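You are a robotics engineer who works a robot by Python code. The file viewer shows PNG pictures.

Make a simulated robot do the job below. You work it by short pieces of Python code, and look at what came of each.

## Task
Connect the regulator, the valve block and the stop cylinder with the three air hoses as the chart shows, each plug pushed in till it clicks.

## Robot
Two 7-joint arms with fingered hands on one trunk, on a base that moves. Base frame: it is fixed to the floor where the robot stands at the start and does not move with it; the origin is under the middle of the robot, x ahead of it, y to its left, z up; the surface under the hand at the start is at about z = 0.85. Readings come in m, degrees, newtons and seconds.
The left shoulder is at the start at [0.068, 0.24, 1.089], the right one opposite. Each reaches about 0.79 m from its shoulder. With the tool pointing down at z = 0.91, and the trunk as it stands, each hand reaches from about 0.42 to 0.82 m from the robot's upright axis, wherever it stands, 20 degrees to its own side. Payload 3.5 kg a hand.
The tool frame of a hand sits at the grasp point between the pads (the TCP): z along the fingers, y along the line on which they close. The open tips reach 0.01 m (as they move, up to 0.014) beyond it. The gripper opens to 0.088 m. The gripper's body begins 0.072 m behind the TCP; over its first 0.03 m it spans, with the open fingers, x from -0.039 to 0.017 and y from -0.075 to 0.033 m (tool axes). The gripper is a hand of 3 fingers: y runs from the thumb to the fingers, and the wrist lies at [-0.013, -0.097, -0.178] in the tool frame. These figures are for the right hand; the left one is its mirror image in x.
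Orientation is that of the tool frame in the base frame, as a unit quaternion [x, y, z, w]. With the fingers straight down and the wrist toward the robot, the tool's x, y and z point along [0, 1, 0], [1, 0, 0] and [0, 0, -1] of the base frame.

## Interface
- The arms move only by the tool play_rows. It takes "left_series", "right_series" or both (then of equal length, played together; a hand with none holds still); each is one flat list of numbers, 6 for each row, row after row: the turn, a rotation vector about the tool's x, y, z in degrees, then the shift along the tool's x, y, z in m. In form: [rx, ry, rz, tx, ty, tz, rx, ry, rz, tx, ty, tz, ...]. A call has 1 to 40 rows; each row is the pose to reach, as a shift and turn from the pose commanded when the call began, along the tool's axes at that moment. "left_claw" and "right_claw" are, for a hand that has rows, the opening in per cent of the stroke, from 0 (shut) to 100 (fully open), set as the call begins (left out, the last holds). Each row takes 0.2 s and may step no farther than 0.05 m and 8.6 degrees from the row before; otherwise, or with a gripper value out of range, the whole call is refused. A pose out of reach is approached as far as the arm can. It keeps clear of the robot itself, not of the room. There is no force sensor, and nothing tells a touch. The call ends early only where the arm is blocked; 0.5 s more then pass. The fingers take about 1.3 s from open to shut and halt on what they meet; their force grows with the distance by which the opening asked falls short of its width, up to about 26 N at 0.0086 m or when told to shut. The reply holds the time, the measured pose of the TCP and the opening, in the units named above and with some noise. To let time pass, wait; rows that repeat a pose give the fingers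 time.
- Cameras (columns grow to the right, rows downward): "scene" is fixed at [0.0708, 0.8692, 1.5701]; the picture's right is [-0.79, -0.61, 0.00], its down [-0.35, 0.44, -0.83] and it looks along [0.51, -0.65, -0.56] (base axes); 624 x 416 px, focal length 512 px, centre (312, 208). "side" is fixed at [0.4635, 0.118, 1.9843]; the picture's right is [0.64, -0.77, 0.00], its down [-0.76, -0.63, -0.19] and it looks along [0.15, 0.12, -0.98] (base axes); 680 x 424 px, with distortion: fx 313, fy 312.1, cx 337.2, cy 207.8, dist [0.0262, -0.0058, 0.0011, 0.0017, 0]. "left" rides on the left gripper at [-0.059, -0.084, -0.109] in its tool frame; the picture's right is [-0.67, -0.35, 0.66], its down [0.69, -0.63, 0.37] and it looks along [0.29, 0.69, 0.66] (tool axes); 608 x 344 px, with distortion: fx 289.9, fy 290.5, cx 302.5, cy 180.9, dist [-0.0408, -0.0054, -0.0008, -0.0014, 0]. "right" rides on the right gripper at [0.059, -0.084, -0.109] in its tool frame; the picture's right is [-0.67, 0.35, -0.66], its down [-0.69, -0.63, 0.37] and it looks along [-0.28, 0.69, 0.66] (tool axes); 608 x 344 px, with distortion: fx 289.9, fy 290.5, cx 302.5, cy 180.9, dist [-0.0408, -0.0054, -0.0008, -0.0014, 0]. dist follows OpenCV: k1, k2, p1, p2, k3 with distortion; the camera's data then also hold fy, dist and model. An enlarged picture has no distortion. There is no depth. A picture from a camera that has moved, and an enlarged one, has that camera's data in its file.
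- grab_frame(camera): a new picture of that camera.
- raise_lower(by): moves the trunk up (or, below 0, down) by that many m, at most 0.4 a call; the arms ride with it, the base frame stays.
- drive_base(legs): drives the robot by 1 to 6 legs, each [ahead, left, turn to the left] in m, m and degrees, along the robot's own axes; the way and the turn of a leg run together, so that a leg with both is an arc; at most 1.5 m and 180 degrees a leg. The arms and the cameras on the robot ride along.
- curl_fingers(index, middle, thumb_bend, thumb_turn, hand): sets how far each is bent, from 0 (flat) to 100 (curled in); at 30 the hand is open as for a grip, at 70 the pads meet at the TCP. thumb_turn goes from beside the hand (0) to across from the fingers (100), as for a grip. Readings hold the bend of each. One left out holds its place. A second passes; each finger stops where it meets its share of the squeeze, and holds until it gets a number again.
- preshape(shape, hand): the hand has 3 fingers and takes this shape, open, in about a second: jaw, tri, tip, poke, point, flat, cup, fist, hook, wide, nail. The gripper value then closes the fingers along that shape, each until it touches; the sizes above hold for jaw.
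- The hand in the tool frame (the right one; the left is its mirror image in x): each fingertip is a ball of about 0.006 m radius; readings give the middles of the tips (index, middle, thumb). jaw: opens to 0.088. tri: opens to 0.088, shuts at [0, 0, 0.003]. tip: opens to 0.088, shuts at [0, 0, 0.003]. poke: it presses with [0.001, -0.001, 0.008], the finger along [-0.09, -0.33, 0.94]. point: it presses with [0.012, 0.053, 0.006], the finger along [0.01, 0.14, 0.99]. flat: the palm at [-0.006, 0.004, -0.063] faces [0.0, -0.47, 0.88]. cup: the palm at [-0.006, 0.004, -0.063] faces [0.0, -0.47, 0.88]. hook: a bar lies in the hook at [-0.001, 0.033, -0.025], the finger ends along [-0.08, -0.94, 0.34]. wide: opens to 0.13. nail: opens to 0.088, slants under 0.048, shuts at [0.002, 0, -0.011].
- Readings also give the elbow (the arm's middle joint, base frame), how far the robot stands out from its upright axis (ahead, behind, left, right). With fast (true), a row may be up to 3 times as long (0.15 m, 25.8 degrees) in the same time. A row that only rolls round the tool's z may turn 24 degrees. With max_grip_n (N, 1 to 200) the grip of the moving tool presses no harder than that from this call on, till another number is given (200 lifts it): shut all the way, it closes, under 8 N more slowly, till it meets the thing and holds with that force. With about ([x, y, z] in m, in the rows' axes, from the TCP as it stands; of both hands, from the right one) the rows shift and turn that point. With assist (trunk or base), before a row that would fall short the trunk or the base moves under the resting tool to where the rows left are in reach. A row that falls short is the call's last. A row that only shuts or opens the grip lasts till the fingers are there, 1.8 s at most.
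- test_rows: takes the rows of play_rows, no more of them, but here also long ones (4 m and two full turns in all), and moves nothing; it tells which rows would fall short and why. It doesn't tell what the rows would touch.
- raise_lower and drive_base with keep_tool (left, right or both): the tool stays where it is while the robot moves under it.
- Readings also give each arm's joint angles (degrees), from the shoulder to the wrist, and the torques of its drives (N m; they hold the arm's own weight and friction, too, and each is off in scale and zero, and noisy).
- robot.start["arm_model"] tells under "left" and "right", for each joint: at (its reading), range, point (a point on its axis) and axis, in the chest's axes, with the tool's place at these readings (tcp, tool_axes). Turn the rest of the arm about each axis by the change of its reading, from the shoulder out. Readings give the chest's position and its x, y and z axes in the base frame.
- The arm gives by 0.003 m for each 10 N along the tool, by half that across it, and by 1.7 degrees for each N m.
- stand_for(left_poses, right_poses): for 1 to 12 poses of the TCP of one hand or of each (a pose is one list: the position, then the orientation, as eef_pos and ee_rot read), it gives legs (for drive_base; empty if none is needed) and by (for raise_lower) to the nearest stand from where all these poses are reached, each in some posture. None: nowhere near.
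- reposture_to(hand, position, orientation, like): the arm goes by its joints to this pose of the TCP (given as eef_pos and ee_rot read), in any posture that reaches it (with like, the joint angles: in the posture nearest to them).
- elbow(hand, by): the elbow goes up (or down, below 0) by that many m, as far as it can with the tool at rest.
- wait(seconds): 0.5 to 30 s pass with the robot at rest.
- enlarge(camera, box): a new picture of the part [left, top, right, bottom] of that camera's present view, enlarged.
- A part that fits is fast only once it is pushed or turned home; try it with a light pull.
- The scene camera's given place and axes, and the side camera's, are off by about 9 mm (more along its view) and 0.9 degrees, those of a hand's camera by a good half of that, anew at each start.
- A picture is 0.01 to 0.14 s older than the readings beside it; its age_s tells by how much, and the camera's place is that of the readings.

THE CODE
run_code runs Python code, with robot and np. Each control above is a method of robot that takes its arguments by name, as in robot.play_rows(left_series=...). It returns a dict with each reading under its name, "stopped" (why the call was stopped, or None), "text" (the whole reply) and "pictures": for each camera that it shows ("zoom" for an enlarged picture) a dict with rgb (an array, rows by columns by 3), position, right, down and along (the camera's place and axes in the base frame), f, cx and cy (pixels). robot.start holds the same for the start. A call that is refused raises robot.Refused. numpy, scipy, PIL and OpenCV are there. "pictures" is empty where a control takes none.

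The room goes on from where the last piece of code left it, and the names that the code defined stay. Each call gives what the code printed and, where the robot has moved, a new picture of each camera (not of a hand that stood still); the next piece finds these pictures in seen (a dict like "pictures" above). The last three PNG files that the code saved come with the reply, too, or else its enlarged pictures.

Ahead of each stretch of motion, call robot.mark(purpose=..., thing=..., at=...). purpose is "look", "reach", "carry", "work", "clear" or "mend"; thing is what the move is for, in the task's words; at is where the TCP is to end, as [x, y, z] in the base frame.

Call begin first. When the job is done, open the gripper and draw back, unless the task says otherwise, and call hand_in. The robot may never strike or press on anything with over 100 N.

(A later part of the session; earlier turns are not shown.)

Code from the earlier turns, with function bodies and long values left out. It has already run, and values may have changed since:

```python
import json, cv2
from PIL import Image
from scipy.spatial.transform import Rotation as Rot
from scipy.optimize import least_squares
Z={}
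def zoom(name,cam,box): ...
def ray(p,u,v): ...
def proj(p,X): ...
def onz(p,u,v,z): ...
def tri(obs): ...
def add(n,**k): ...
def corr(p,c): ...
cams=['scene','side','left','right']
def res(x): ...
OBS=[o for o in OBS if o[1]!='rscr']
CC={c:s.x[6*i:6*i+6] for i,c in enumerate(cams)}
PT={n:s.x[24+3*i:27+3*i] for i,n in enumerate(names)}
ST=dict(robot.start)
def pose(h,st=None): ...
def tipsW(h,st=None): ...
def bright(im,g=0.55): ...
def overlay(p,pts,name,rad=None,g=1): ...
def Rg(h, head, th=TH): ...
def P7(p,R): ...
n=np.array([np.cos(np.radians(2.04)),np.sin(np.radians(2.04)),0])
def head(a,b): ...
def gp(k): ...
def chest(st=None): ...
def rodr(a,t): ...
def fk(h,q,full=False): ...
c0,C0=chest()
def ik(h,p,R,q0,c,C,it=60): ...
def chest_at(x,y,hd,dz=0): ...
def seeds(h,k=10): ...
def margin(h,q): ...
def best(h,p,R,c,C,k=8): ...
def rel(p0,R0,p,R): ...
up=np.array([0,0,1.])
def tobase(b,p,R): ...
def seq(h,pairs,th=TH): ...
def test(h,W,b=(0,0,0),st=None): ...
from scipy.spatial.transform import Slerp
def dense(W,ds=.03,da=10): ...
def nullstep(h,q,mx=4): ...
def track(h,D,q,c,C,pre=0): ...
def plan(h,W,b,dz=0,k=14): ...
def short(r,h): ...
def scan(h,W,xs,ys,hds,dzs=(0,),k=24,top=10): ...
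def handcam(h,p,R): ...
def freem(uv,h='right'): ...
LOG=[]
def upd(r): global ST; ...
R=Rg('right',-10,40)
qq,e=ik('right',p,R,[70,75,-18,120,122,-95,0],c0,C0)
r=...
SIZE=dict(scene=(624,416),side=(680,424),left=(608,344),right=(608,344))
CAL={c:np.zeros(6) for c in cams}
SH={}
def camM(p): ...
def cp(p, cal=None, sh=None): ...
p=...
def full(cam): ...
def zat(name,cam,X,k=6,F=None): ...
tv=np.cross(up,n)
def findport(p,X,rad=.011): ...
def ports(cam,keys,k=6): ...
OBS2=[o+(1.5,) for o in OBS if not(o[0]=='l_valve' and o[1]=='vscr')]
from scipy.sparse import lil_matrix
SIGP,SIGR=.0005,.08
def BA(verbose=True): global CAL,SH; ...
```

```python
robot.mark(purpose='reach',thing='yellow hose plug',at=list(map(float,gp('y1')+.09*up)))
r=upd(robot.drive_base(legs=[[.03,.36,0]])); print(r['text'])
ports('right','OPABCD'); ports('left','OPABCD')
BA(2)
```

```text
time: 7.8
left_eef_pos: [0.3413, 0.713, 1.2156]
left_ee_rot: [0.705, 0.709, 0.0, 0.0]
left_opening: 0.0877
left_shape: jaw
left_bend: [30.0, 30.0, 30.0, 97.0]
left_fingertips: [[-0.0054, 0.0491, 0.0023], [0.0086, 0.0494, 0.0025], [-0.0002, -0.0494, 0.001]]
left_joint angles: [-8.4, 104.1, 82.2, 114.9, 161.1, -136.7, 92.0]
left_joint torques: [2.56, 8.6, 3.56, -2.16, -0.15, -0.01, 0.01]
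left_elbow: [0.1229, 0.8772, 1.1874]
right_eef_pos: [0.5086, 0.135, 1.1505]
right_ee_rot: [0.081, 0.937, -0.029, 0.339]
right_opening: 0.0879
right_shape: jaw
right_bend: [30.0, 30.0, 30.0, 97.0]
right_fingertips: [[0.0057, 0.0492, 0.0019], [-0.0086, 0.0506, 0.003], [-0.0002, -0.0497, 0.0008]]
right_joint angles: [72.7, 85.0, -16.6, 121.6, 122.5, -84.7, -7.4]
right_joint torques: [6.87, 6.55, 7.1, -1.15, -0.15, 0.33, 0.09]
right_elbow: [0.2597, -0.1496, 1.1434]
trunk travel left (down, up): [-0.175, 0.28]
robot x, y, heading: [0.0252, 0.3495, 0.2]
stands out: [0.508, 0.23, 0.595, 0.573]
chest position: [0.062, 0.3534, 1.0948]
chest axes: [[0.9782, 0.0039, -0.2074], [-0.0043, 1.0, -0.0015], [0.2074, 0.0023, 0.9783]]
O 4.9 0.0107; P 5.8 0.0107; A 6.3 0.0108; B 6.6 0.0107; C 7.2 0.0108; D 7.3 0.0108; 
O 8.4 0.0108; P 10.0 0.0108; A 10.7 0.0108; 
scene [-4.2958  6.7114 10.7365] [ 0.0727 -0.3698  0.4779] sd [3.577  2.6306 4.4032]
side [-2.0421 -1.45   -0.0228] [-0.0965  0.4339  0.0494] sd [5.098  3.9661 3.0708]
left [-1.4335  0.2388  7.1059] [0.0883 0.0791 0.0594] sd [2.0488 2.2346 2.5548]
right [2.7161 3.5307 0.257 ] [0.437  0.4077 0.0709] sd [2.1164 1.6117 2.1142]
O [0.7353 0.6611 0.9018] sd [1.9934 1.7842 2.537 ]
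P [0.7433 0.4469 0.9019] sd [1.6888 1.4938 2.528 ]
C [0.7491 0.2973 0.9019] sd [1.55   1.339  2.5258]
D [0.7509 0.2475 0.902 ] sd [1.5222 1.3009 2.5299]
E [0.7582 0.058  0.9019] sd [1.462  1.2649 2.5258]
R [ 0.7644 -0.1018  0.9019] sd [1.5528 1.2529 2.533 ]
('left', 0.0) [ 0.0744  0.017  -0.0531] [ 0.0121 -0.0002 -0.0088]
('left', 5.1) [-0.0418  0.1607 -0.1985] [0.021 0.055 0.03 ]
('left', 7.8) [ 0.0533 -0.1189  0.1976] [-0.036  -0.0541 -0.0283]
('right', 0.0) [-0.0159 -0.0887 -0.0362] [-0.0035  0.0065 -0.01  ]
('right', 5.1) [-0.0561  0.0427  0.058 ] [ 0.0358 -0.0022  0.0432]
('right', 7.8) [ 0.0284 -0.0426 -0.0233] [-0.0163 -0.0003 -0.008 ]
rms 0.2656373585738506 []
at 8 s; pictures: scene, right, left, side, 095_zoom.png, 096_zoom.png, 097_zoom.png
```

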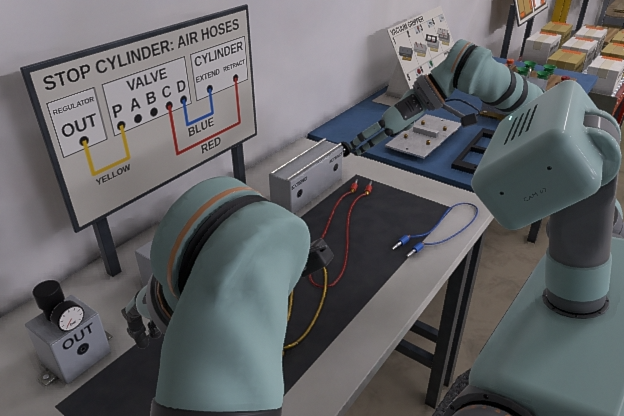

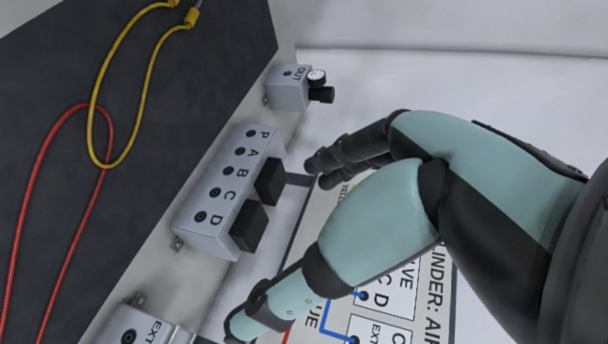

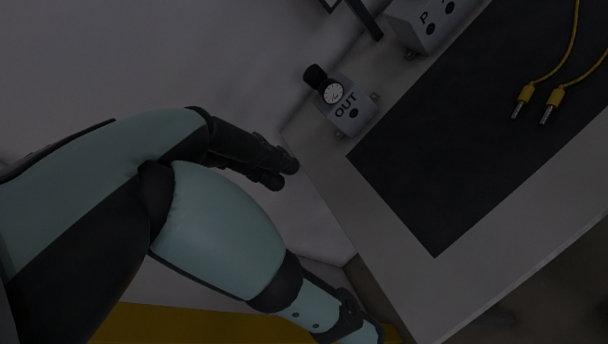

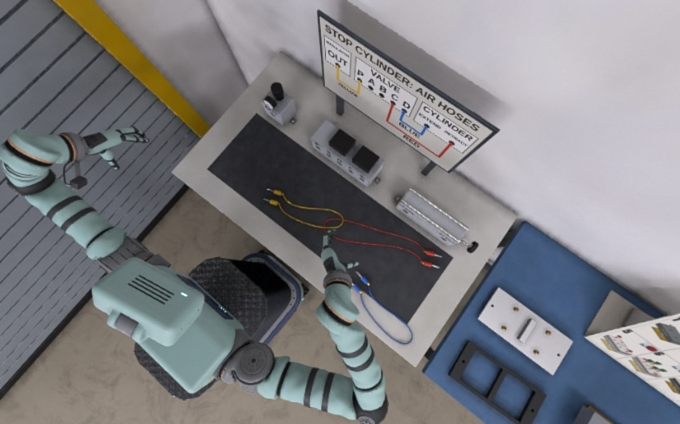

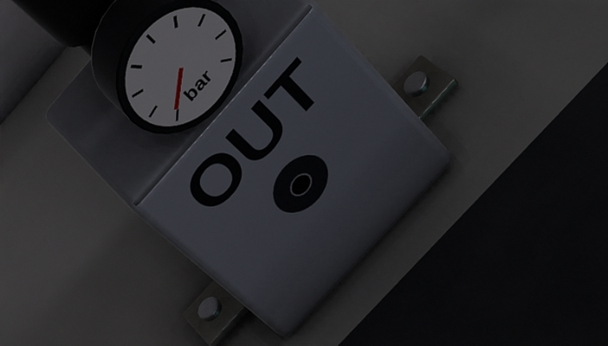

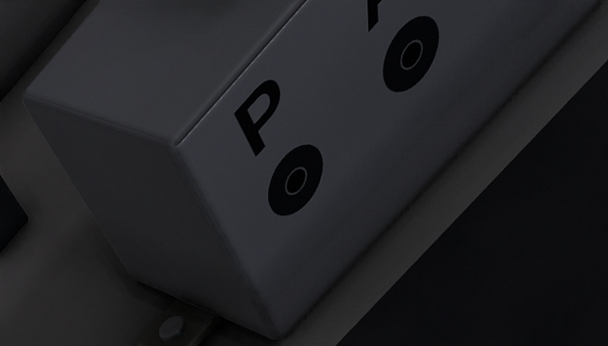

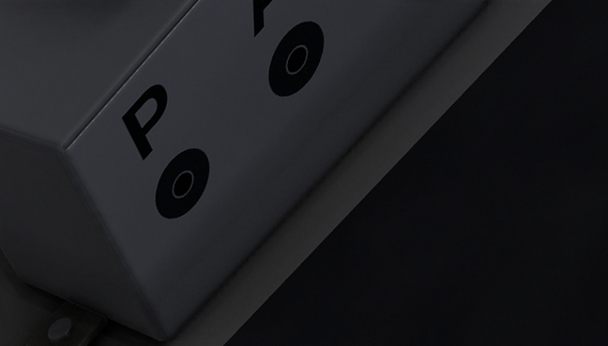

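```python
zat('l2_yel','left',(gp('y1')+gp('y2'))/2,6)
c,C=chest()
WY=seq('left',[('y1','P'),('y2','O')]); WY[0]=(WY[0][0]+.02*up,WY[0][1])
D=dense(WY); q,e=ik('left',*D[0],[120,35,-98,105,115,-117,142],c,C)
Q,bad=track('left',D,q,c,C,pre=10); print(bad,Q[0].round(),Q.min(0).round(),Q.max(0).round())
p,R=WY[0]; print(p)
robot.mark(purpose='reach',thing='yellow hose plug',at=list(map(float,gp('y1'))))
r=upd(robot.reposture_to(hand='left',position=list(map(float,p)),orientation=list(map(float,R.as_quat())),like=list(map(float,Q[0]))))
print(r['text'])
print(test('left',WY[1:])['text'])
```

```text
0.00019243521043327933 [ 124.   42. -103.  108.  116. -113.  140.] [  78.   35. -107.   35.   72. -125.  -75.] [124.  78. -48. 122. 143. -43. 155.]
[0.5262 0.4577 0.9504]
time: 12.6
left_eef_pos: [0.5259, 0.4576, 0.9506]
left_ee_rot: [0.561, 0.81, 0.097, -0.145]
left_opening: 0.0877
left_shape: jaw
left_bend: [30.0, 30.0, 30.0, 97.0]
left_fingertips: [[-0.0054, 0.0491, 0.0023], [0.0086, 0.0494, 0.0025], [-0.0002, -0.0494, 0.001]]
left_joint angles: [125.9, 41.9, -104.6, 109.0, 116.4, -110.4, 139.4]
left_joint torques: [13.26, 4.22, 5.26, -1.62, -0.28, -0.43, -0.05]
left_elbow: [0.389, 0.6307, 1.2439]
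right_eef_pos: [0.5089, 0.1325, 1.1503]
right_ee_rot: [0.082, 0.937, -0.028, 0.339]
right_opening: 0.0879
right_shape: jaw
right_bend: [30.0, 30.0, 30.0, 97.0]
right_fingertips: [[0.0057, 0.0492, 0.0019], [-0.0086, 0.0506, 0.003], [-0.0002, -0.0497, 0.0008]]
right_joint angles: [72.7, 85.3, -16.5, 121.7, 122.7, -84.7, -7.3]
right_joint torques: [6.98, 5.64, 6.94, -1.67, -0.18, 0.32, 0.07]
right_elbow: [0.2568, -0.149, 1.1411]
trunk travel left (down, up): [-0.175, 0.28]
robot x, y, heading: [0.0252, 0.3493, 0.2]
stands out: [0.562, 0.23, 0.341, 0.576]
chest position: [0.0638, 0.35, 1.0941]
chest axes: [[0.978, 0.0043, -0.2087], [-0.0042, 1.0, 0.001], [0.2087, -0.0001, 0.978]]
every row is in reach
left fingertips at the last pose, as now bent (base frame): [[0.684, 0.61, 0.949], [0.697, 0.61, 0.953], [0.684, 0.709, 0.952]]
at 13 s; pictures: scene, right, left, side, 100_zoom.png
```

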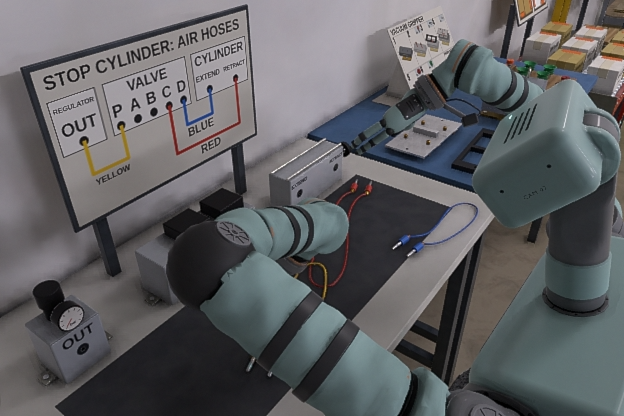

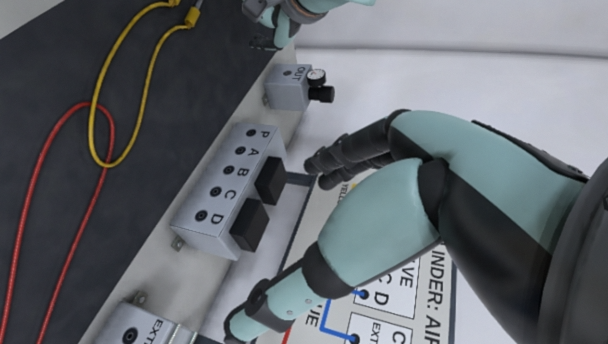

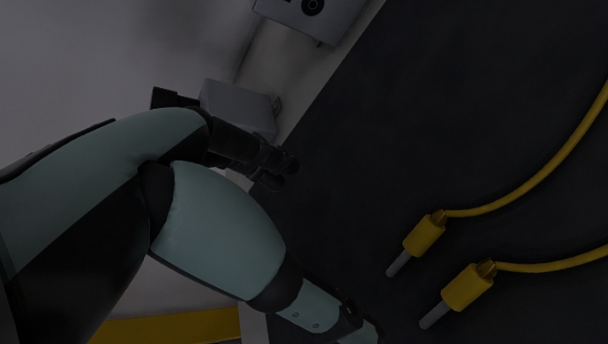

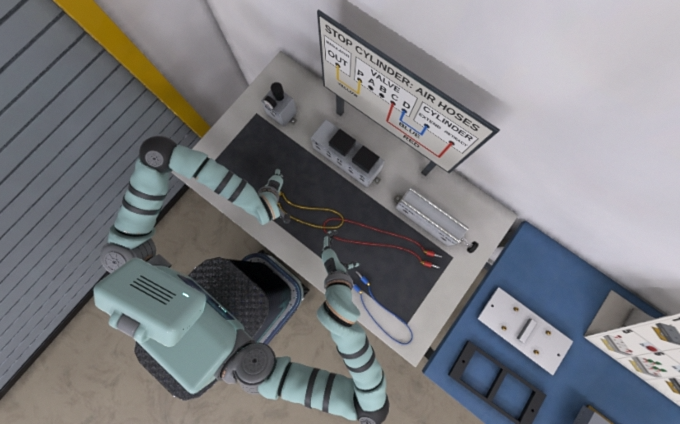

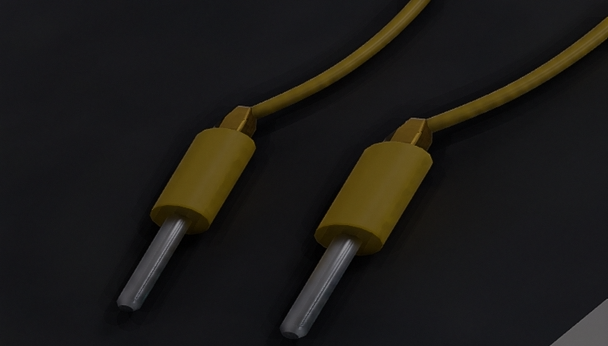

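```python
from scipy.ndimage import map_coordinates
ports('left','P')
zat('l3_y1','left',gp('y1')+[-.004,.01,0],3.5); zat('l3_y2','left',gp('y2')+[-.004,.01,0],3)
DIM=dict(rb=.0085,lb=.025,rp=.0035,lp=.029)
def projN(p,X):
    X=np.atleast_2d(X)-p['position']; z=X@p['along']
    return np.c_[p['cx']+p['f']*(X@p['right'])/z,p['cy']+p.get('fy',p['f'])*(X@p['down'])/z]
def basis(a):
    e1=np.cross(a,up); e1/=np.linalg.norm(e1); return e1,np.cross(e1,a)
def outline(o,F,a,d):
    # silhouette sample points (3D), their tangents and the part they belong to
    P=[];Tg=[];K=[];Cn=[]
    w=o-F; wp=w-(w@a)*a; dist=np.linalg.norm(wp); e1=wp/dist; e2=np.cross(a,e1)
    for part,r,s0,s1 in(('b',d['rb'],-d['lb'],0),('p',d['rp'],0.004,d['lp']-.0025)):
        ph=np.arccos(r/dist)
        for sg in(1,-1):
            for s in np.linspace(s0,s1,14)[1:-1]:
                P.append(F+s*a+r*(np.cos(ph)*e1+sg*np.sin(ph)*e2)); Tg.append(a); K.append(part); Cn.append(F+s*a)
    ph=np.arccos(d['rb']/dist)
    for s,sgn in((0,1),(-d['lb'],-1)):
        facing=((o-F-s*a)@a)*sgn>0
        for t in (np.linspace(ph,2*np.pi-ph,16) if facing else np.linspace(-ph,ph,16))[1:-1]:
            P.append(F+s*a+d['rb']*(np.cos(t)*e1+np.sin(t)*e2)); Tg.append(-np.sin(t)*e1+np.cos(t)*e2); K.append('e'); Cn.append(F-a*d['lb']/2)
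    return np.array(P),np.array(Tg),np.array(K),np.array(Cn)
def colour(im,col):
    r,g,b=[im[...,i].astype(np.float32) for i in range(3)]
    c={'y':np.minimum(r,g)-b,'r':r-np.maximum(g,b),'b':b-r}[col]
    return c/(r+g+b+40)
def edges(p,q,F,a,d,col,rng_):
    P,Tg,K,Cn=outline(q['position'],F,a,d); u=projN(q,P); t=projN(q,P+1e-4*Tg)-u; t/=np.linalg.norm(t,axis=1)[:,None]
    N=np.c_[-t[:,1],t[:,0]]; N*=np.sign(((u-projN(q,Cn))*N).sum(1))[:,None]
    if 'chan' not in p or p['chan'][0]!=col:
        p['chan']=(col,cv2.GaussianBlur(colour(p['rgb'],col),(0,0),1.),cv2.GaussianBlur(np.log(p['rgb'].astype(np.float32).mean(2)+12),(0,0),1.))
    _,cc,lum=p['chan']; H,W=cc.shape; s=np.arange(-rng_,rng_+.01,.5); out=[]
    for i in range(len(u)):
        xy=u[i]+s[:,None]*N[i]
        if xy.min()<2 or xy[:,0].max()>W-3 or xy[:,1].max()>H-3: continue
        if K[i]=='p':
            v=map_coordinates(lum,[xy[:,1]-.5,xy[:,0]-.5],order=1); g=np.abs(np.gradient(v,s)); thr=.04
        else:
            v=map_coordinates(cc,[xy[:,1]-.5,xy[:,0]-.5],order=1); g=-np.gradient(v,s); thr=.02
        j=np.argmax(g*np.exp(-(s/rng_)**2*.7))
        if g[j]>thr and 0<j<len(s)-1: out.append((i,xy[j],N[i],K[i]))
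    return out
def fitplug(pics,F,a,col,fitdim=False,zfix=None,rngs=(20,10,5,3),parts='bpe',prior=None):
    d=dict(DIM); Qs=[cp(p) for p in pics]; F=np.array(F,float); a=np.array(a,float)
    for rg in rngs:
        E=[[e for e in edges(p,q,F,a,d,col,rg) if e[3] in parts] for p,q in zip(pics,Qs)]; e1,e2=basis(a)
        def un(x):
            aa=a+x[3]*e1+x[4]*e2; dd=dict(d)
            if fitdim: dd['rb']+=x[5]; dd['lb']+=x[6]; dd['rp']+=x[7]
            return F+x[:3],aa/np.linalg.norm(aa),dd
        def f(x):
            FF,aa,dd=un(x); r=[]
            for q,ed in zip(Qs,E):
                if not ed: continue
                u=projN(q,outline(q['position'],FF,aa,dd)[0]); r+=[(u[i]-xy)@N for i,xy,N,k in ed]
            r+=list(x[:3]/.02)+list(x[3:5]/.3)
            if zfix is not None: r.append(aa[2]/.001)
            if zfix not in(None,'level'): r.append((FF[2]-zfix)/.00005)
            if prior: r+=list(prior(FF,aa))
            return np.array(r)
        s=least_squares(f,np.zeros(8 if fitdim else 5),x_scale=[.001]*3+[.03]*2+[.001]*(3*fitdim),loss='cauchy',f_scale=max(.7,rg/5)); F,a,d=un(s.x)
    inl=np.abs(s.fun)<1.5
    return F,a,d,(int(inl.sum()),len(s.fun),round(float(s.fun[inl].std()),2)),E
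def draw(p,F,a,d=None,E=None,extra=(),g=.55):
    d=d or DIM; q=cp(p); im=bright(p['rgb'],g).copy(); e1,e2=basis(a)
    I=lambda u:tuple(int(round((x-.5)*16)) for x in u)
    for u in projN(q,outline(q['position'],F,a,d)[0]): cv2.circle(im,I(u),14,(0,255,0),-1,cv2.LINE_AA,4)
    for t in np.linspace(0,6.283,16,endpoint=False): cv2.circle(im,I(projN(q,F+d['lp']*a+.7*d['rp']*(np.cos(t)*e1+np.sin(t)*e2))[0]),12,(255,0,255),-1,cv2.LINE_AA,4)
    for X in extra: cv2.circle(im,I(projN(q,X)[0]),24,(255,0,0),-1,cv2.LINE_AA,4)
    return im
def sheet(ims,name,cols=2):
    H=max(i.shape[0] for i in ims); W=max(i.shape[1] for i in ims); rows=-(-len(ims)//cols)
    o=np.zeros((rows*H,cols*W,3),np.uint8)
    for k,i in enumerate(ims): o[k//cols*H:k//cols*H+i.shape[0],k%cols*W:k%cols*W+i.shape[1]]=i
    Image.fromarray(o).save(name)
BA(1)
PL={}
def init(k):
    a=PT[k+'t']-PT[k+'b']; a[2]=0; a/=np.linalg.norm(a); return PT[k+'t']-.029*a,a
for k in('y1','y2'):
    pics=[Z['l3_'+k],Z['l2_yel'],Z['l_yel'],Z['sc_yel'],Z['si_yel']]
    F,a,d,info,E=fitplug(pics,*init(k),'y',fitdim=True); PL[k]=(F,a); print(k,F,a,d,info)
    sheet([draw(p,F,a,d) for p in pics[:4]],k+'.png')
```

```text
P none; 
scene [-4.2958  6.7114 10.7365] [ 0.0727 -0.3698  0.4779] sd [3.577  2.6306 4.4032]
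side [-2.0421 -1.45   -0.0228] [-0.0965  0.4339  0.0494] sd [5.098  3.9661 3.0708]
left [-1.4335  0.2388  7.1059] [0.0883 0.0791 0.0594] sd [2.0488 2.2346 2.5548]
right [2.7161 3.5307 0.257 ] [0.437  0.4077 0.0709] sd [2.1164 1.6117 2.1142]
O [0.7353 0.6611 0.9018] sd [1.9934 1.7842 2.537 ]
P [0.7433 0.4469 0.9019] sd [1.6888 1.4938 2.528 ]
C [0.7491 0.2973 0.9019] sd [1.55   1.339  2.5258]
D [0.7509 0.2475 0.902 ] sd [1.5222 1.3009 2.5299]
E [0.7582 0.058  0.9019] sd [1.462  1.2649 2.5258]
R [ 0.7644 -0.1018  0.9019] sd [1.5528 1.2529 2.533 ]
rms 0.2656373585738506 []
y1 [0.5221 0.4716 0.8583] [-0.353   0.9356  0.0041] {'rb': np.float64(0.007857474651091488), 'lb': np.float64(0.02481057741613523), 'rp': np.float64(0.003168279168951253), 'lp': 0.029} (292, 324, 0.56)
y2 [0.4853 0.4577 0.8578] [-0.3483  0.9373 -0.0158] {'rb': np.float64(0.007879891542576508), 'lb': np.float64(0.02478790382279809), 'rp': np.float64(0.0031651269726802444), 'lp': 0.029} (285, 326, 0.56)
at 13 s; pictures: y1.png, y2.png
```

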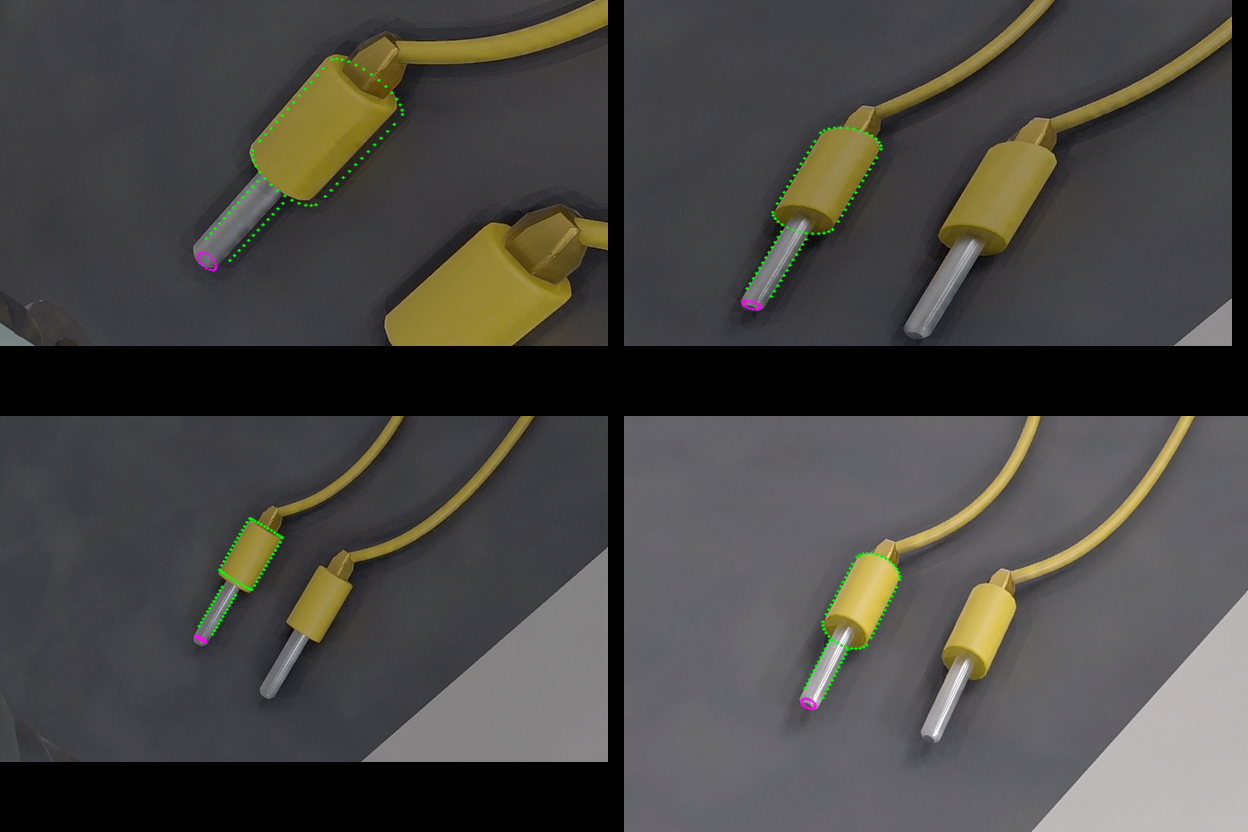

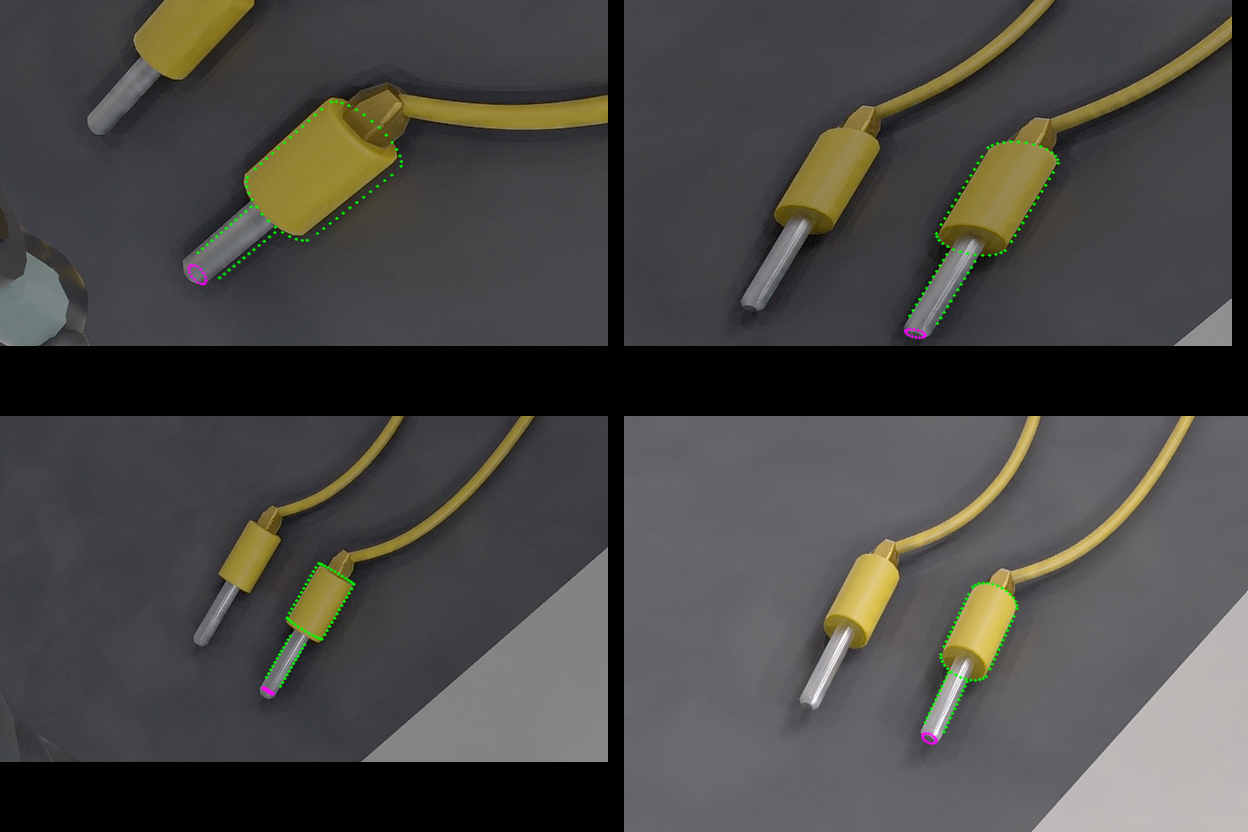

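```python
DIM.update(rb=.0079,lb=.025,rp=.0032,lp=.0292)
def plugobs(k,picnames,tag=''):
    F,a=PL[k]
    for pn in picnames:
        p=Z[pn]
        if p is None: continue
        F1,a1,d,info,E=fitplug([p],F,a,k[0],zfix='level',rngs=(20,12,6,3,3))
        q=cp(p); ok=info[0]>.7*info[1] and info[0]>35
        print(pn,info,(F1-F)*1e3,'ok' if ok else 'skip')
        if not ok: continue
        for nm,s,sg in((k+'c'+tag,-.0125,.8),):
            u=projN(q,F1+s*a1)[0]; OBS2[:]=[o for o in OBS2 if not(o[0]==pn and o[1]==nm)]; OBS2.append((pn,nm,u[0],u[1],sg)); PT.setdefault(nm,F+s*a)
for k in('y1','y2'): plugobs(k,['l3_'+k,'l2_yel','l_yel','sc_yel','si_yel'])
BA(2)
for k in('y1','y2'):
    pics=[Z['l3_'+k],Z['l2_yel'],Z['l_yel'],Z['sc_yel'],Z['si_yel']]
    F,a,d,info,E=fitplug(pics,*PL[k],'y',fitdim=True); PL[k]=(F,a); print(k,F,a,d,info,PT[k+'c'])
print(PT['vbr'],PT['matfr'],PT['b1t'],PT['r1t'])
sheet([draw(p,F,a,d) for p in pics[:4]],'a.png')
```

```text
l3_y1 (74, 76, 0.45) [ 1.6854  1.9911 -2.2857] ok
l2_yel (73, 73, 0.32) [ 2.988  -2.2037 -5.3273] ok
l_yel (77, 78, 0.45) [-7.307  -2.481  10.6373] ok
sc_yel (72, 74, 0.27) [ 2.8969 -2.7632 -4.4918] ok
si_yel (78, 79, 0.4) [ -4.4776 -18.9467  64.6359] ok
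l3_y2 (72, 76, 0.44) [ 0.9212  2.4785 -3.1867] ok
l2_yel (72, 73, 0.34) [ 3.0712 -3.0574 -6.2926] ok
l_yel (79, 79, 0.4) [-7.6488 -2.8965 12.8699] ok
sc_yel (74, 74, 0.31) [-0.7131  0.5585  1.5113] ok
si_yel (78, 78, 0.42) [ -2.7323 -20.7213  74.2098] ok
scene [-4.9022  8.2991  9.0828] [ 0.0813 -0.4875  0.421 ] sd [2.7697 1.7902 3.0367]
side [-1.9638 -1.3525 -0.2884] [-0.0772  0.4077 -0.0096] sd [5.038  3.9407 2.7632]
left [-0.7854  1.9794  8.3526] [0.2222 0.0096 0.0666] sd [1.5414 1.2371 1.6602]
right [2.2712 3.5069 0.9603] [0.4068 0.3826 0.1153] sd [1.8554 1.5966 1.7393]
O [0.7367 0.6619 0.9007] sd [1.572  1.3527 1.8856]
P [0.7445 0.4474 0.9008] sd [1.2559 1.2018 1.8673]
C [0.7501 0.2977 0.9008] sd [1.1319 1.1434 1.8651]
D [0.7519 0.2477 0.9008] sd [1.1098 1.1339 1.864 ]
E [0.7589 0.0581 0.9008] sd [1.1163 1.1805 1.8766]
R [ 0.7649 -0.1018  0.9008] sd [1.2633 1.1953 1.8904]
('left', 0.0) [ 0.2207 -0.0228 -0.077 ] [ 0.0092 -0.0114 -0.0261]
('left', 5.1) [-0.0454  0.1161 -0.2078] [0.0134 0.0584 0.022 ]
('left', 7.8) [ 0.0632 -0.084   0.2586] [-0.03   -0.0732 -0.0123]
('left', 12.6) [-0.1924  0.016  -0.0252] [0.0002 0.0144 0.0107]
('right', 0.0) [-0.0224 -0.0694  0.0035] [ 0.0015 -0.0042 -0.0133]
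('right', 5.1) [-0.0659 -0.0181  0.024 ] [0.03   0.0055 0.041 ]
('right', 7.8) [ 0.0892  0.0244 -0.0208] [-0.0208 -0.0093 -0.0123]
rms 0.26934729693212234 []
y1 [0.5223 0.4732 0.8576] [-0.3463  0.938  -0.0116] {'rb': np.float64(0.007716812363189871), 'lb': np.float64(0.025514000392351053), 'rp': np.float64(0.0031330897929981363), 'lp': 0.0292} (351, 355, 0.47) [0.5266 0.4613 0.8579]
y2 [0.4852 0.4593 0.8576] [-0.3501  0.9367 -0.0061] {'rb': np.float64(0.007672955834631222), 'lb': np.float64(0.025608832423716248), 'rp': np.float64(0.0031363331548754617), 'lp': 0.0292} (348, 355, 0.54) [0.4896 0.4474 0.8578]
[0.7549 0.2198 0.8536] [ 0.747  -0.1769  0.8512] [0.4895 0.0585 0.8582] [ 0.7221 -0.1425  0.8587]
at 13 s; pictures: a.png
```

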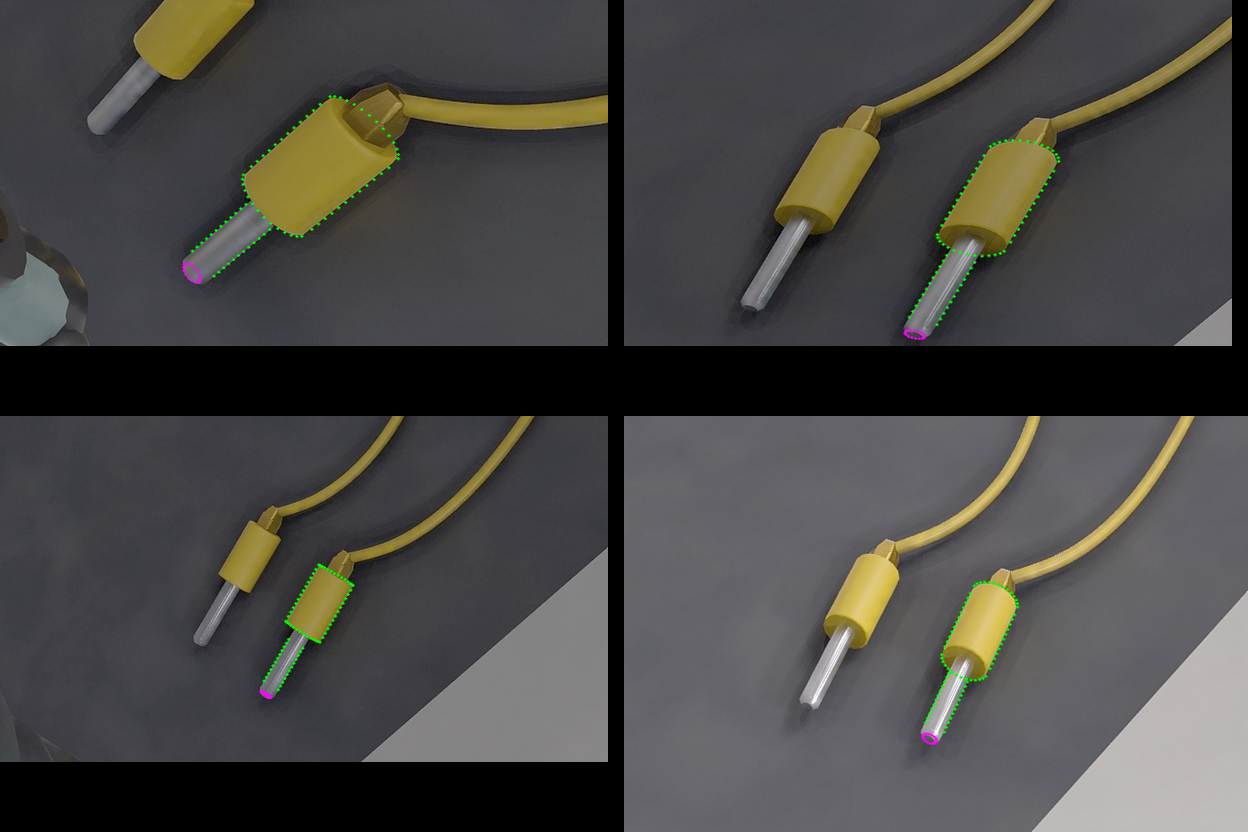

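```python
DIM.update(rb=.0077,lb=.0255,rp=.0031,lp=.029)
def path(p0,R0,W,vs=.035,va=7.5,nmin=2,smooth=.012):
    W=[(p0,R0)]+[(np.array(p,float),R) for p,R in W]
    L=[max(np.linalg.norm(b[0]-a[0])/vs,np.degrees((a[1].inv()*b[1]).magnitude())/va,1e-3) for a,b in zip(W,W[1:])]
    T=np.r_[0,np.cumsum(L)]; tt=np.linspace(0,T[-1],401)
    P=np.stack([np.interp(tt,T,[w[0][i] for w in W]) for i in range(3)],1)
    if len(W)>2:
        from scipy.ndimage import gaussian_filter1d
        Pe=np.r_[2*P[0]-P[:0:-1],P,2*P[-1]-P[-2::-1]]; P=gaussian_filter1d(Pe,min(60,400*smooth/vs/T[-1]),axis=0)[400:801]
    sl=Slerp(T,Rot.concatenate([w[1] for w in W]))
    N=int(max(nmin,np.ceil(T[-1]+1.5))); v=np.minimum(1,np.minimum(np.arange(1,N+1),np.arange(N,0,-1))/2.5); s=np.cumsum(v)/v.sum()*T[-1]
    s=np.minimum(s,T[-1])
    return [(np.array([np.interp(x,tt,P[:,i]) for i in range(3)]),sl(x)) for x in s]
def rows_for(h,W,**k):
    p0,R0=pose(h); return [rel(p0,R0,p,R) for p,R in path(p0,R0,W,**k)]
def say(h):
    p,R=pose(h); print(h,'t',ST['time'],'pos',p,'open',ST[h+'_opening'],'q',np.round(ST[h+'_joint angles']),'tips',ST[h+'_fingertips'])
def go(h,W,claw=None,grip=None,check=True,**k):
    rows=rows_for(h,W,**k); a={h+'_series':sum(rows,[])}
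    if check:
        t=robot.test_rows(**a)
        if t.get(h+' hand would fall short'): print('NOT PLAYED',t['text']); return None
    if claw is not None: a[h+'_claw']=claw
    if grip is not None: a['max_grip_n']=grip
    r=upd(robot.play_rows(**a)); say(h)
    p,R=pose(h); print('  err mm',(p-W[-1][0])*1e3,'deg',np.degrees((R*W[-1][1].inv()).as_rotvec()),len(rows),'rows')
    return r
TH=18; ZMAT=.8505; BACK=.0185
def grasp(h,k,dz=0):
    F,a=PL[k]; hd=np.degrees(np.arctan2(a[1],a[0])); R=Rg(h,hd,TH); a=np.array([a[0],a[1],0])/np.hypot(a[0],a[1])
    p=F-BACK*a; sx=1 if h=='left' else -1
    low=min(R.apply(t)[2] for t in([-.0054*sx,0,.003],[0,0,.003]))-.006
    p[2]=F[2]-DIM['rb']-low+dz
    return p,R
p,R=grasp('left','y1'); print(p)
r=go('left',[(p+.022*up,R)],claw=31,nmin=6)
zat('l4','left',PL['y1'][0],2.5)
```

```text
[0.5287 0.4559 0.8605]
left t 14.3 pos [0.5296 0.4547 0.8826] open 0.0266 q [ 118.   38. -107.  109.  105. -106.  144.] tips [[-0.0055, 0.016, 0.0018], [0.0094, 0.0177, 0.0025], [0.0012, -0.0165, 0.0015]]
  err mm [ 0.903  -1.1583  0.1329] deg [ 0.3222 -0.2647 -0.0191] 6 rows
at 14 s; pictures: scene, left, side, 113_zoom.png
```

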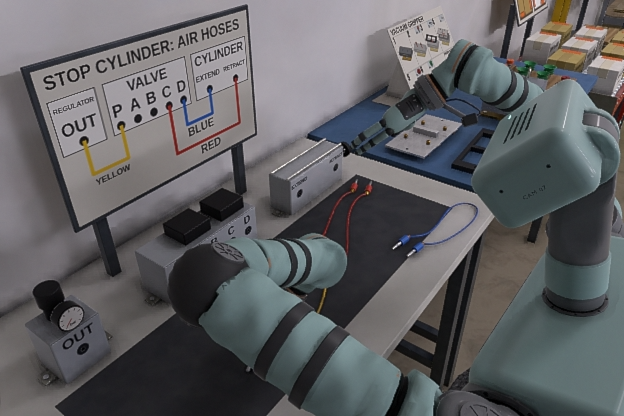

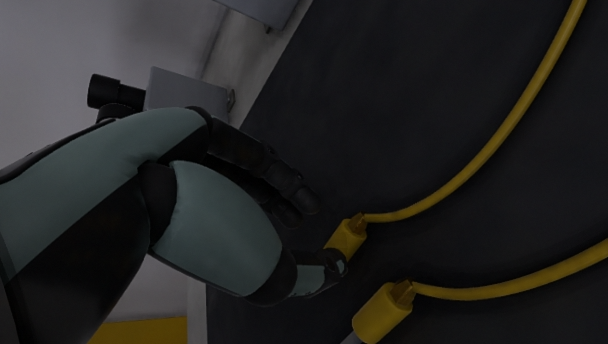

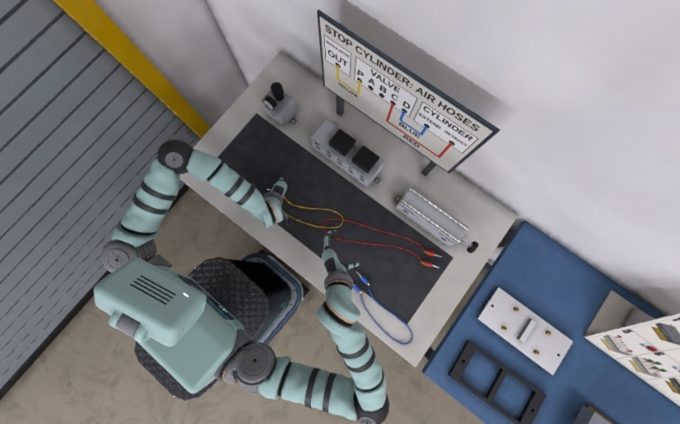

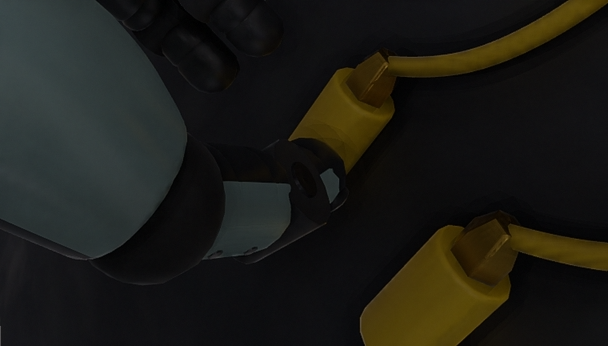

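```python
Z['l4_y2']=zat('l4_y2','left',PL['y2'][0]-.008*PL['y2'][1],2.5)
plugobs('y2',['l4_y2'])
F,a,d,info,E=fitplug([Z['l4']],*PL['y1'],'y',zfix=PL['y1'][0][2],parts='be'); print(F-PL['y1'][0],info)
ims=[draw(Z['l4'],*PL['y1'],extra=tipsW('left')),draw(Z['l4_y2'],*PL['y2'])]
p0,R0=pose('left'); pg,Rg_=grasp('left','y1')
Ft=Rg_.inv().apply(PL['y1'][0]-pg); at=Rg_.inv().apply(PL['y1'][1]); print(Ft,at)
ims.append(draw(Z['l4'],p0+R0.apply(Ft),R0.apply(at)))
pp=zat('r4','right',PT['O']+[0,0,.05],4); ims.append(bright(pp['rgb'],.7))
sheet(ims,'a.png')
BA(1); print(PT['y1c'],PT['y2c'])
```

```text
l4_y2 (62, 64, 0.52) [-0.1786  0.4743 -2.5955] ok
[-0.0012 -0.0014 -0.    ] (34, 34, 0.45)
[0.0167 0.     0.0084] [0.9474 0.     0.32  ]
scene [-4.4489  8.9591  9.6423] [ 0.0821 -0.4405  0.4126] sd [2.7041 1.7276 3.0241]
side [-1.9277 -1.4144 -0.1399] [-0.0664  0.4077 -0.0201] sd [5.0341 3.9446 2.774 ]
left [-1.7819  1.8122  8.5605] [0.1858 0.0928 0.0918] sd [1.4301 1.135  1.672 ]
right [2.0311 3.5468 1.1307] [0.4084 0.3795 0.1253] sd [1.847  1.595  1.7442]
O [0.737  0.6623 0.9003] sd [1.5579 1.3083 1.8717]
P [0.7448 0.4477 0.9003] sd [1.2371 1.1799 1.8515]
C [0.7503 0.2979 0.9004] sd [1.1118 1.1333 1.8497]
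D [0.7521 0.2479 0.9004] sd [1.0892 1.127  1.8482]
E [0.7591 0.0581 0.9004] sd [1.0993 1.181  1.8625]
R [ 0.7651 -0.1018  0.9004] sd [1.2503 1.1967 1.8765]
rms 0.2685460181630468 []
[0.5268 0.4616 0.8576] [0.4897 0.4477 0.8575]
at 14 s; pictures: a.png
```

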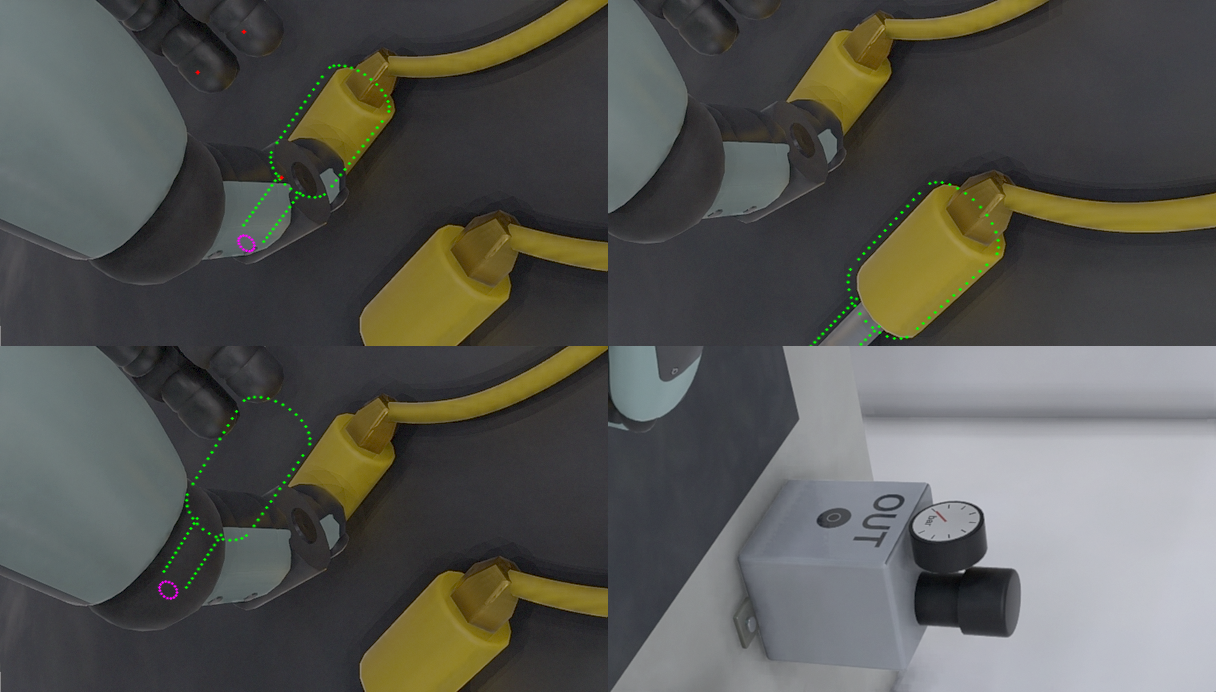

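```python
def mounts(h):
    o={}
    for k,p in Z.items():
        if p is None or p['cam']!=h: continue
        st=p.get('st') or (robot.start if p['shot'][1]==0 else None)
        if st is None: continue
        P,R=pose(h,st); o[p['shot'][1]]=(R.inv().apply(p['position']-P),R.inv()*Rot.from_matrix(camM(p)))
    return o
for h in('left','right'):
    o=mounts(h); Rm=Rot.concatenate([v[1] for v in o.values()]).mean()
    for t,(a,R) in o.items(): print(h,t,a*1e3,np.degrees((R*Rm.inv()).as_rotvec()))
for st in LOG: print(st['time'],st['right_eef_pos'],st['left_eef_pos'],st['chest position'])
for k,p in Z.items():
    if p is not None and p['cam']=='right' and k.startswith(('right_P','r4')): print(k,p['position'])
```

```text
left 0.0 [ -59.5  -85.6 -108.4] [-0.0605  0.0934  0.0277]
left 5.1 [ -59.6  -84.4 -109.5] [-0.0308  0.0884 -0.0446]
left 7.8 [ -58.0329  -82.7297 -107.    ] [ 0.0615 -0.0309  0.093 ]
left 12.6 [ -58.3657  -84.1794 -109.2095] [-0.0111 -0.0566  0.0033]
left 14.3 [ -59.2321  -84.987  -107.8478] [ 0.041  -0.0943 -0.0794]
right 0.0 [  58.9369  -84.239  -110.0978] [-0.0603 -0.197  -0.0576]
right 5.1 [  58.4551  -85.3156 -109.9139] [-0.0352  0.1759 -0.0424]
right 7.8 [  58.1514  -84.1735 -109.3669] [0.0229 0.0086 0.0505]
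right 14.3 [  59.3419  -84.5805 -109.4349] [0.0726 0.0126 0.0496]
5.1 [0.4805, -0.2192, 1.1503] [0.316, 0.3585, 1.2149] [0.0347, 0.0003, 1.0945]
7.8 [0.5086, 0.135, 1.1505] [0.3413, 0.713, 1.2156] [0.062, 0.3534, 1.0948]
12.6 [0.5089, 0.1325, 1.1503] [0.5259, 0.4576, 0.9506] [0.0638, 0.35, 1.0941]
14.3 [0.509, 0.1325, 1.1503] [0.5296, 0.4547, 0.8826] [0.0639, 0.35, 1.0941]
right_P_5.1 [ 0.3518 -0.2827  1.197 ]
right_P_7.8 [0.3812 0.0717 1.1973]
r4 [0.3805 0.069  1.1962]
at 14 s; pictures: none, as the robot has not moved
```

```python
ports('right','OPABCD')
MT={}
for h in('left','right'):
    o=mounts(h); MT[h]=(np.array([-.059 if h=='left' else .059,-.0844,-.109]),Rot.concatenate([v[1] for v in o.values()]).mean())
for p in Z.values():
    if p is not None and 'given' not in p: p['given']={k:np.array(p[k]) for k in('position','right','down','along')}
def usepose(p,w):
    if p is None or p['cam'] not in MT: return
    if 'given' not in p: p['given']={k:np.array(p[k]) for k in('position','right','down','along')}
    st=p.get('st') or robot.start; P,R=pose(p['cam'],st); g=p['given']
    p['position']=w*(P+R.apply(MT[p['cam']][0]))+(1-w)*g['position']
    M=Rot.concatenate([R*MT[p['cam']][1],Rot.from_matrix(camM(g))]).mean(weights=[w+1e-9,1-w+1e-9]).as_matrix(); p['right'],p['down'],p['along']=M.T
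for w in(0,.5,1):
    for p in Z.values(): usepose(p,w)
    BA(0); print(w,'shots',np.array([v[:3] for v in SH.values()]).std()*1e3,np.degrees(np.array([v[3:] for v in SH.values()]).std()),CAL['left'][:3]*1e3,CAL['right'][:3]*1e3,PT['y1c'],PT['P'])
    print('    ',[np.round(SH[('right',t)]*[1e3,1e3,1e3,57,57,57],2) for t in(7.8,14.3)])
```

```text
O 2.3 0.0108; P 3.1 0.0108; A 3.0 0.0108; B 3.5 0.0108; C 3.8 0.0109; D 4.4 0.0109; 
0 shots 0.17301563891637387 0.0283499376213791 [-1.5515  1.7409  8.6279] [2.1243 3.858  1.348 ] [0.5268 0.4614 0.8574] [0.7448 0.4476 0.9002]
     [array([ 0.03,  0.01, -0.11, -0.02,  0.01, -0.03]), array([ 0.09,  0.09,  0.19, -0.  , -0.05,  0.04])]
0.5 shots 0.10993007367918102 0.021643364426109007 [-0.8821  2.3815  9.2038] [1.5455 3.7585 1.8659] [0.5265 0.4619 0.857 ] [0.7446 0.4485 0.8999]
     [array([ 0.15,  0.1 , -0.03, -0.  , -0.02, -0.04]), array([ 0.08,  0.06,  0.1 , -0.01, -0.03,  0.02])]
1 shots 0.12686290466967262 0.02723931820609118 [-0.2174  3.0032  9.776 ] [0.9801 3.6497 2.3729] [0.5263 0.4623 0.8566] [0.7444 0.4493 0.8995]
     [array([ 0.27,  0.18,  0.04,  0.01, -0.04, -0.06]), array([ 0.07,  0.03,  0.  , -0.02, -0.01,  0.  ])]
at 14 s; pictures: 123_zoom.png, 124_zoom.png, 125_zoom.png
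```

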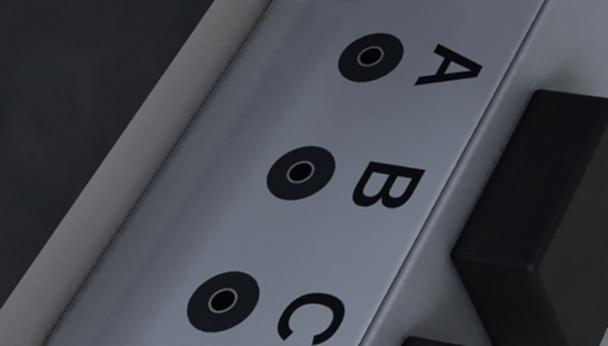

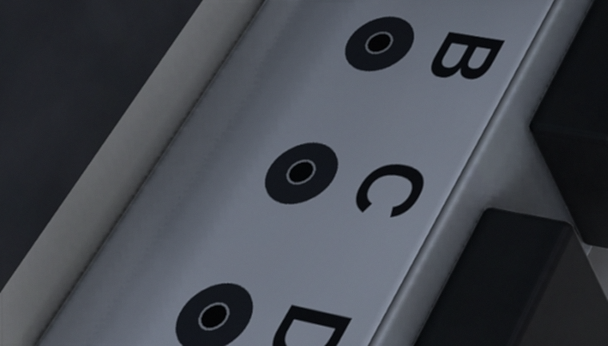

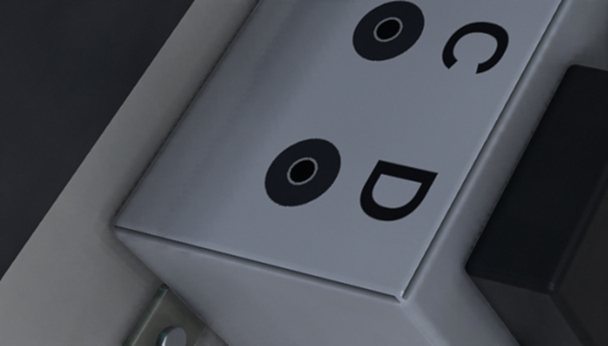

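```python
WMIX=.65
for p in Z.values(): usepose(p,WMIX)
_zat=zat
def zat(name,cam,X,k=6,F=None):
    p=_zat(name,cam,X,k,F); usepose(p,WMIX); return p
BA(0)
def setPL(k):
    a=PL[k][1].copy(); a[2]=0; a/=np.linalg.norm(a); PL[k]=(PT[k+'c']+.0125*a,a)
setPL('y1'); setPL('y2'); print(PL)
def grasp(h,k,dz=0):
    F,a=PL[k]; hd=np.degrees(np.arctan2(a[1],a[0])); R=Rg(h,hd,TH); a=np.array([a[0],a[1],0])/np.hypot(a[0],a[1])
    p=F-BACK*a; sx=1 if h=='left' else -1
    low=R.apply([-.0055*sx,0,.002])[2]-.006
    p[2]=F[2]-DIM['rb']-low+dz
    return p,R
p,R=grasp('left','y1',.0008); print(p)
r=go('left',[(p,R)],nmin=4)
def look(name,cam,X,k,pl=None,extra=()):
    pp=zat(name,cam,X,k)
    if pp is None: return np.zeros((10,10,3),np.uint8)
    return draw(pp,*pl,extra=extra) if pl is not None else bright(pp['rgb'],.6)
sheet([look('l5','left',PL['y1'][0]-.012*PL['y1'][1],3,PL['y1'],tipsW('left')),look('r5','right',PL['y1'][0],6,PL['y1'],tipsW('left'))],'a.png')
```

```text
{'y1': (array([0.5221, 0.4737, 0.8569]), array([-0.3463,  0.9381,  0.    ])), 'y2': (array([0.4851, 0.4598, 0.8568]), array([-0.3501,  0.9367,  0.    ]))}
[0.5285 0.4564 0.8596]
left t 15.6 pos [0.5291 0.4575 0.8618] open 0.0264 q [ 116.   37. -108.  108.  102. -104.  144.] tips [[-0.0047, 0.0193, 0.0039], [0.0094, 0.0191, 0.0026], [0.0001, -0.0216, 0.0027]]
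  err mm [0.563  1.1112 2.199 ] deg [-0.0225 -0.3003 -0.1959] 4 rows
at 16 s; pictures: scene, left, side, a.png
```

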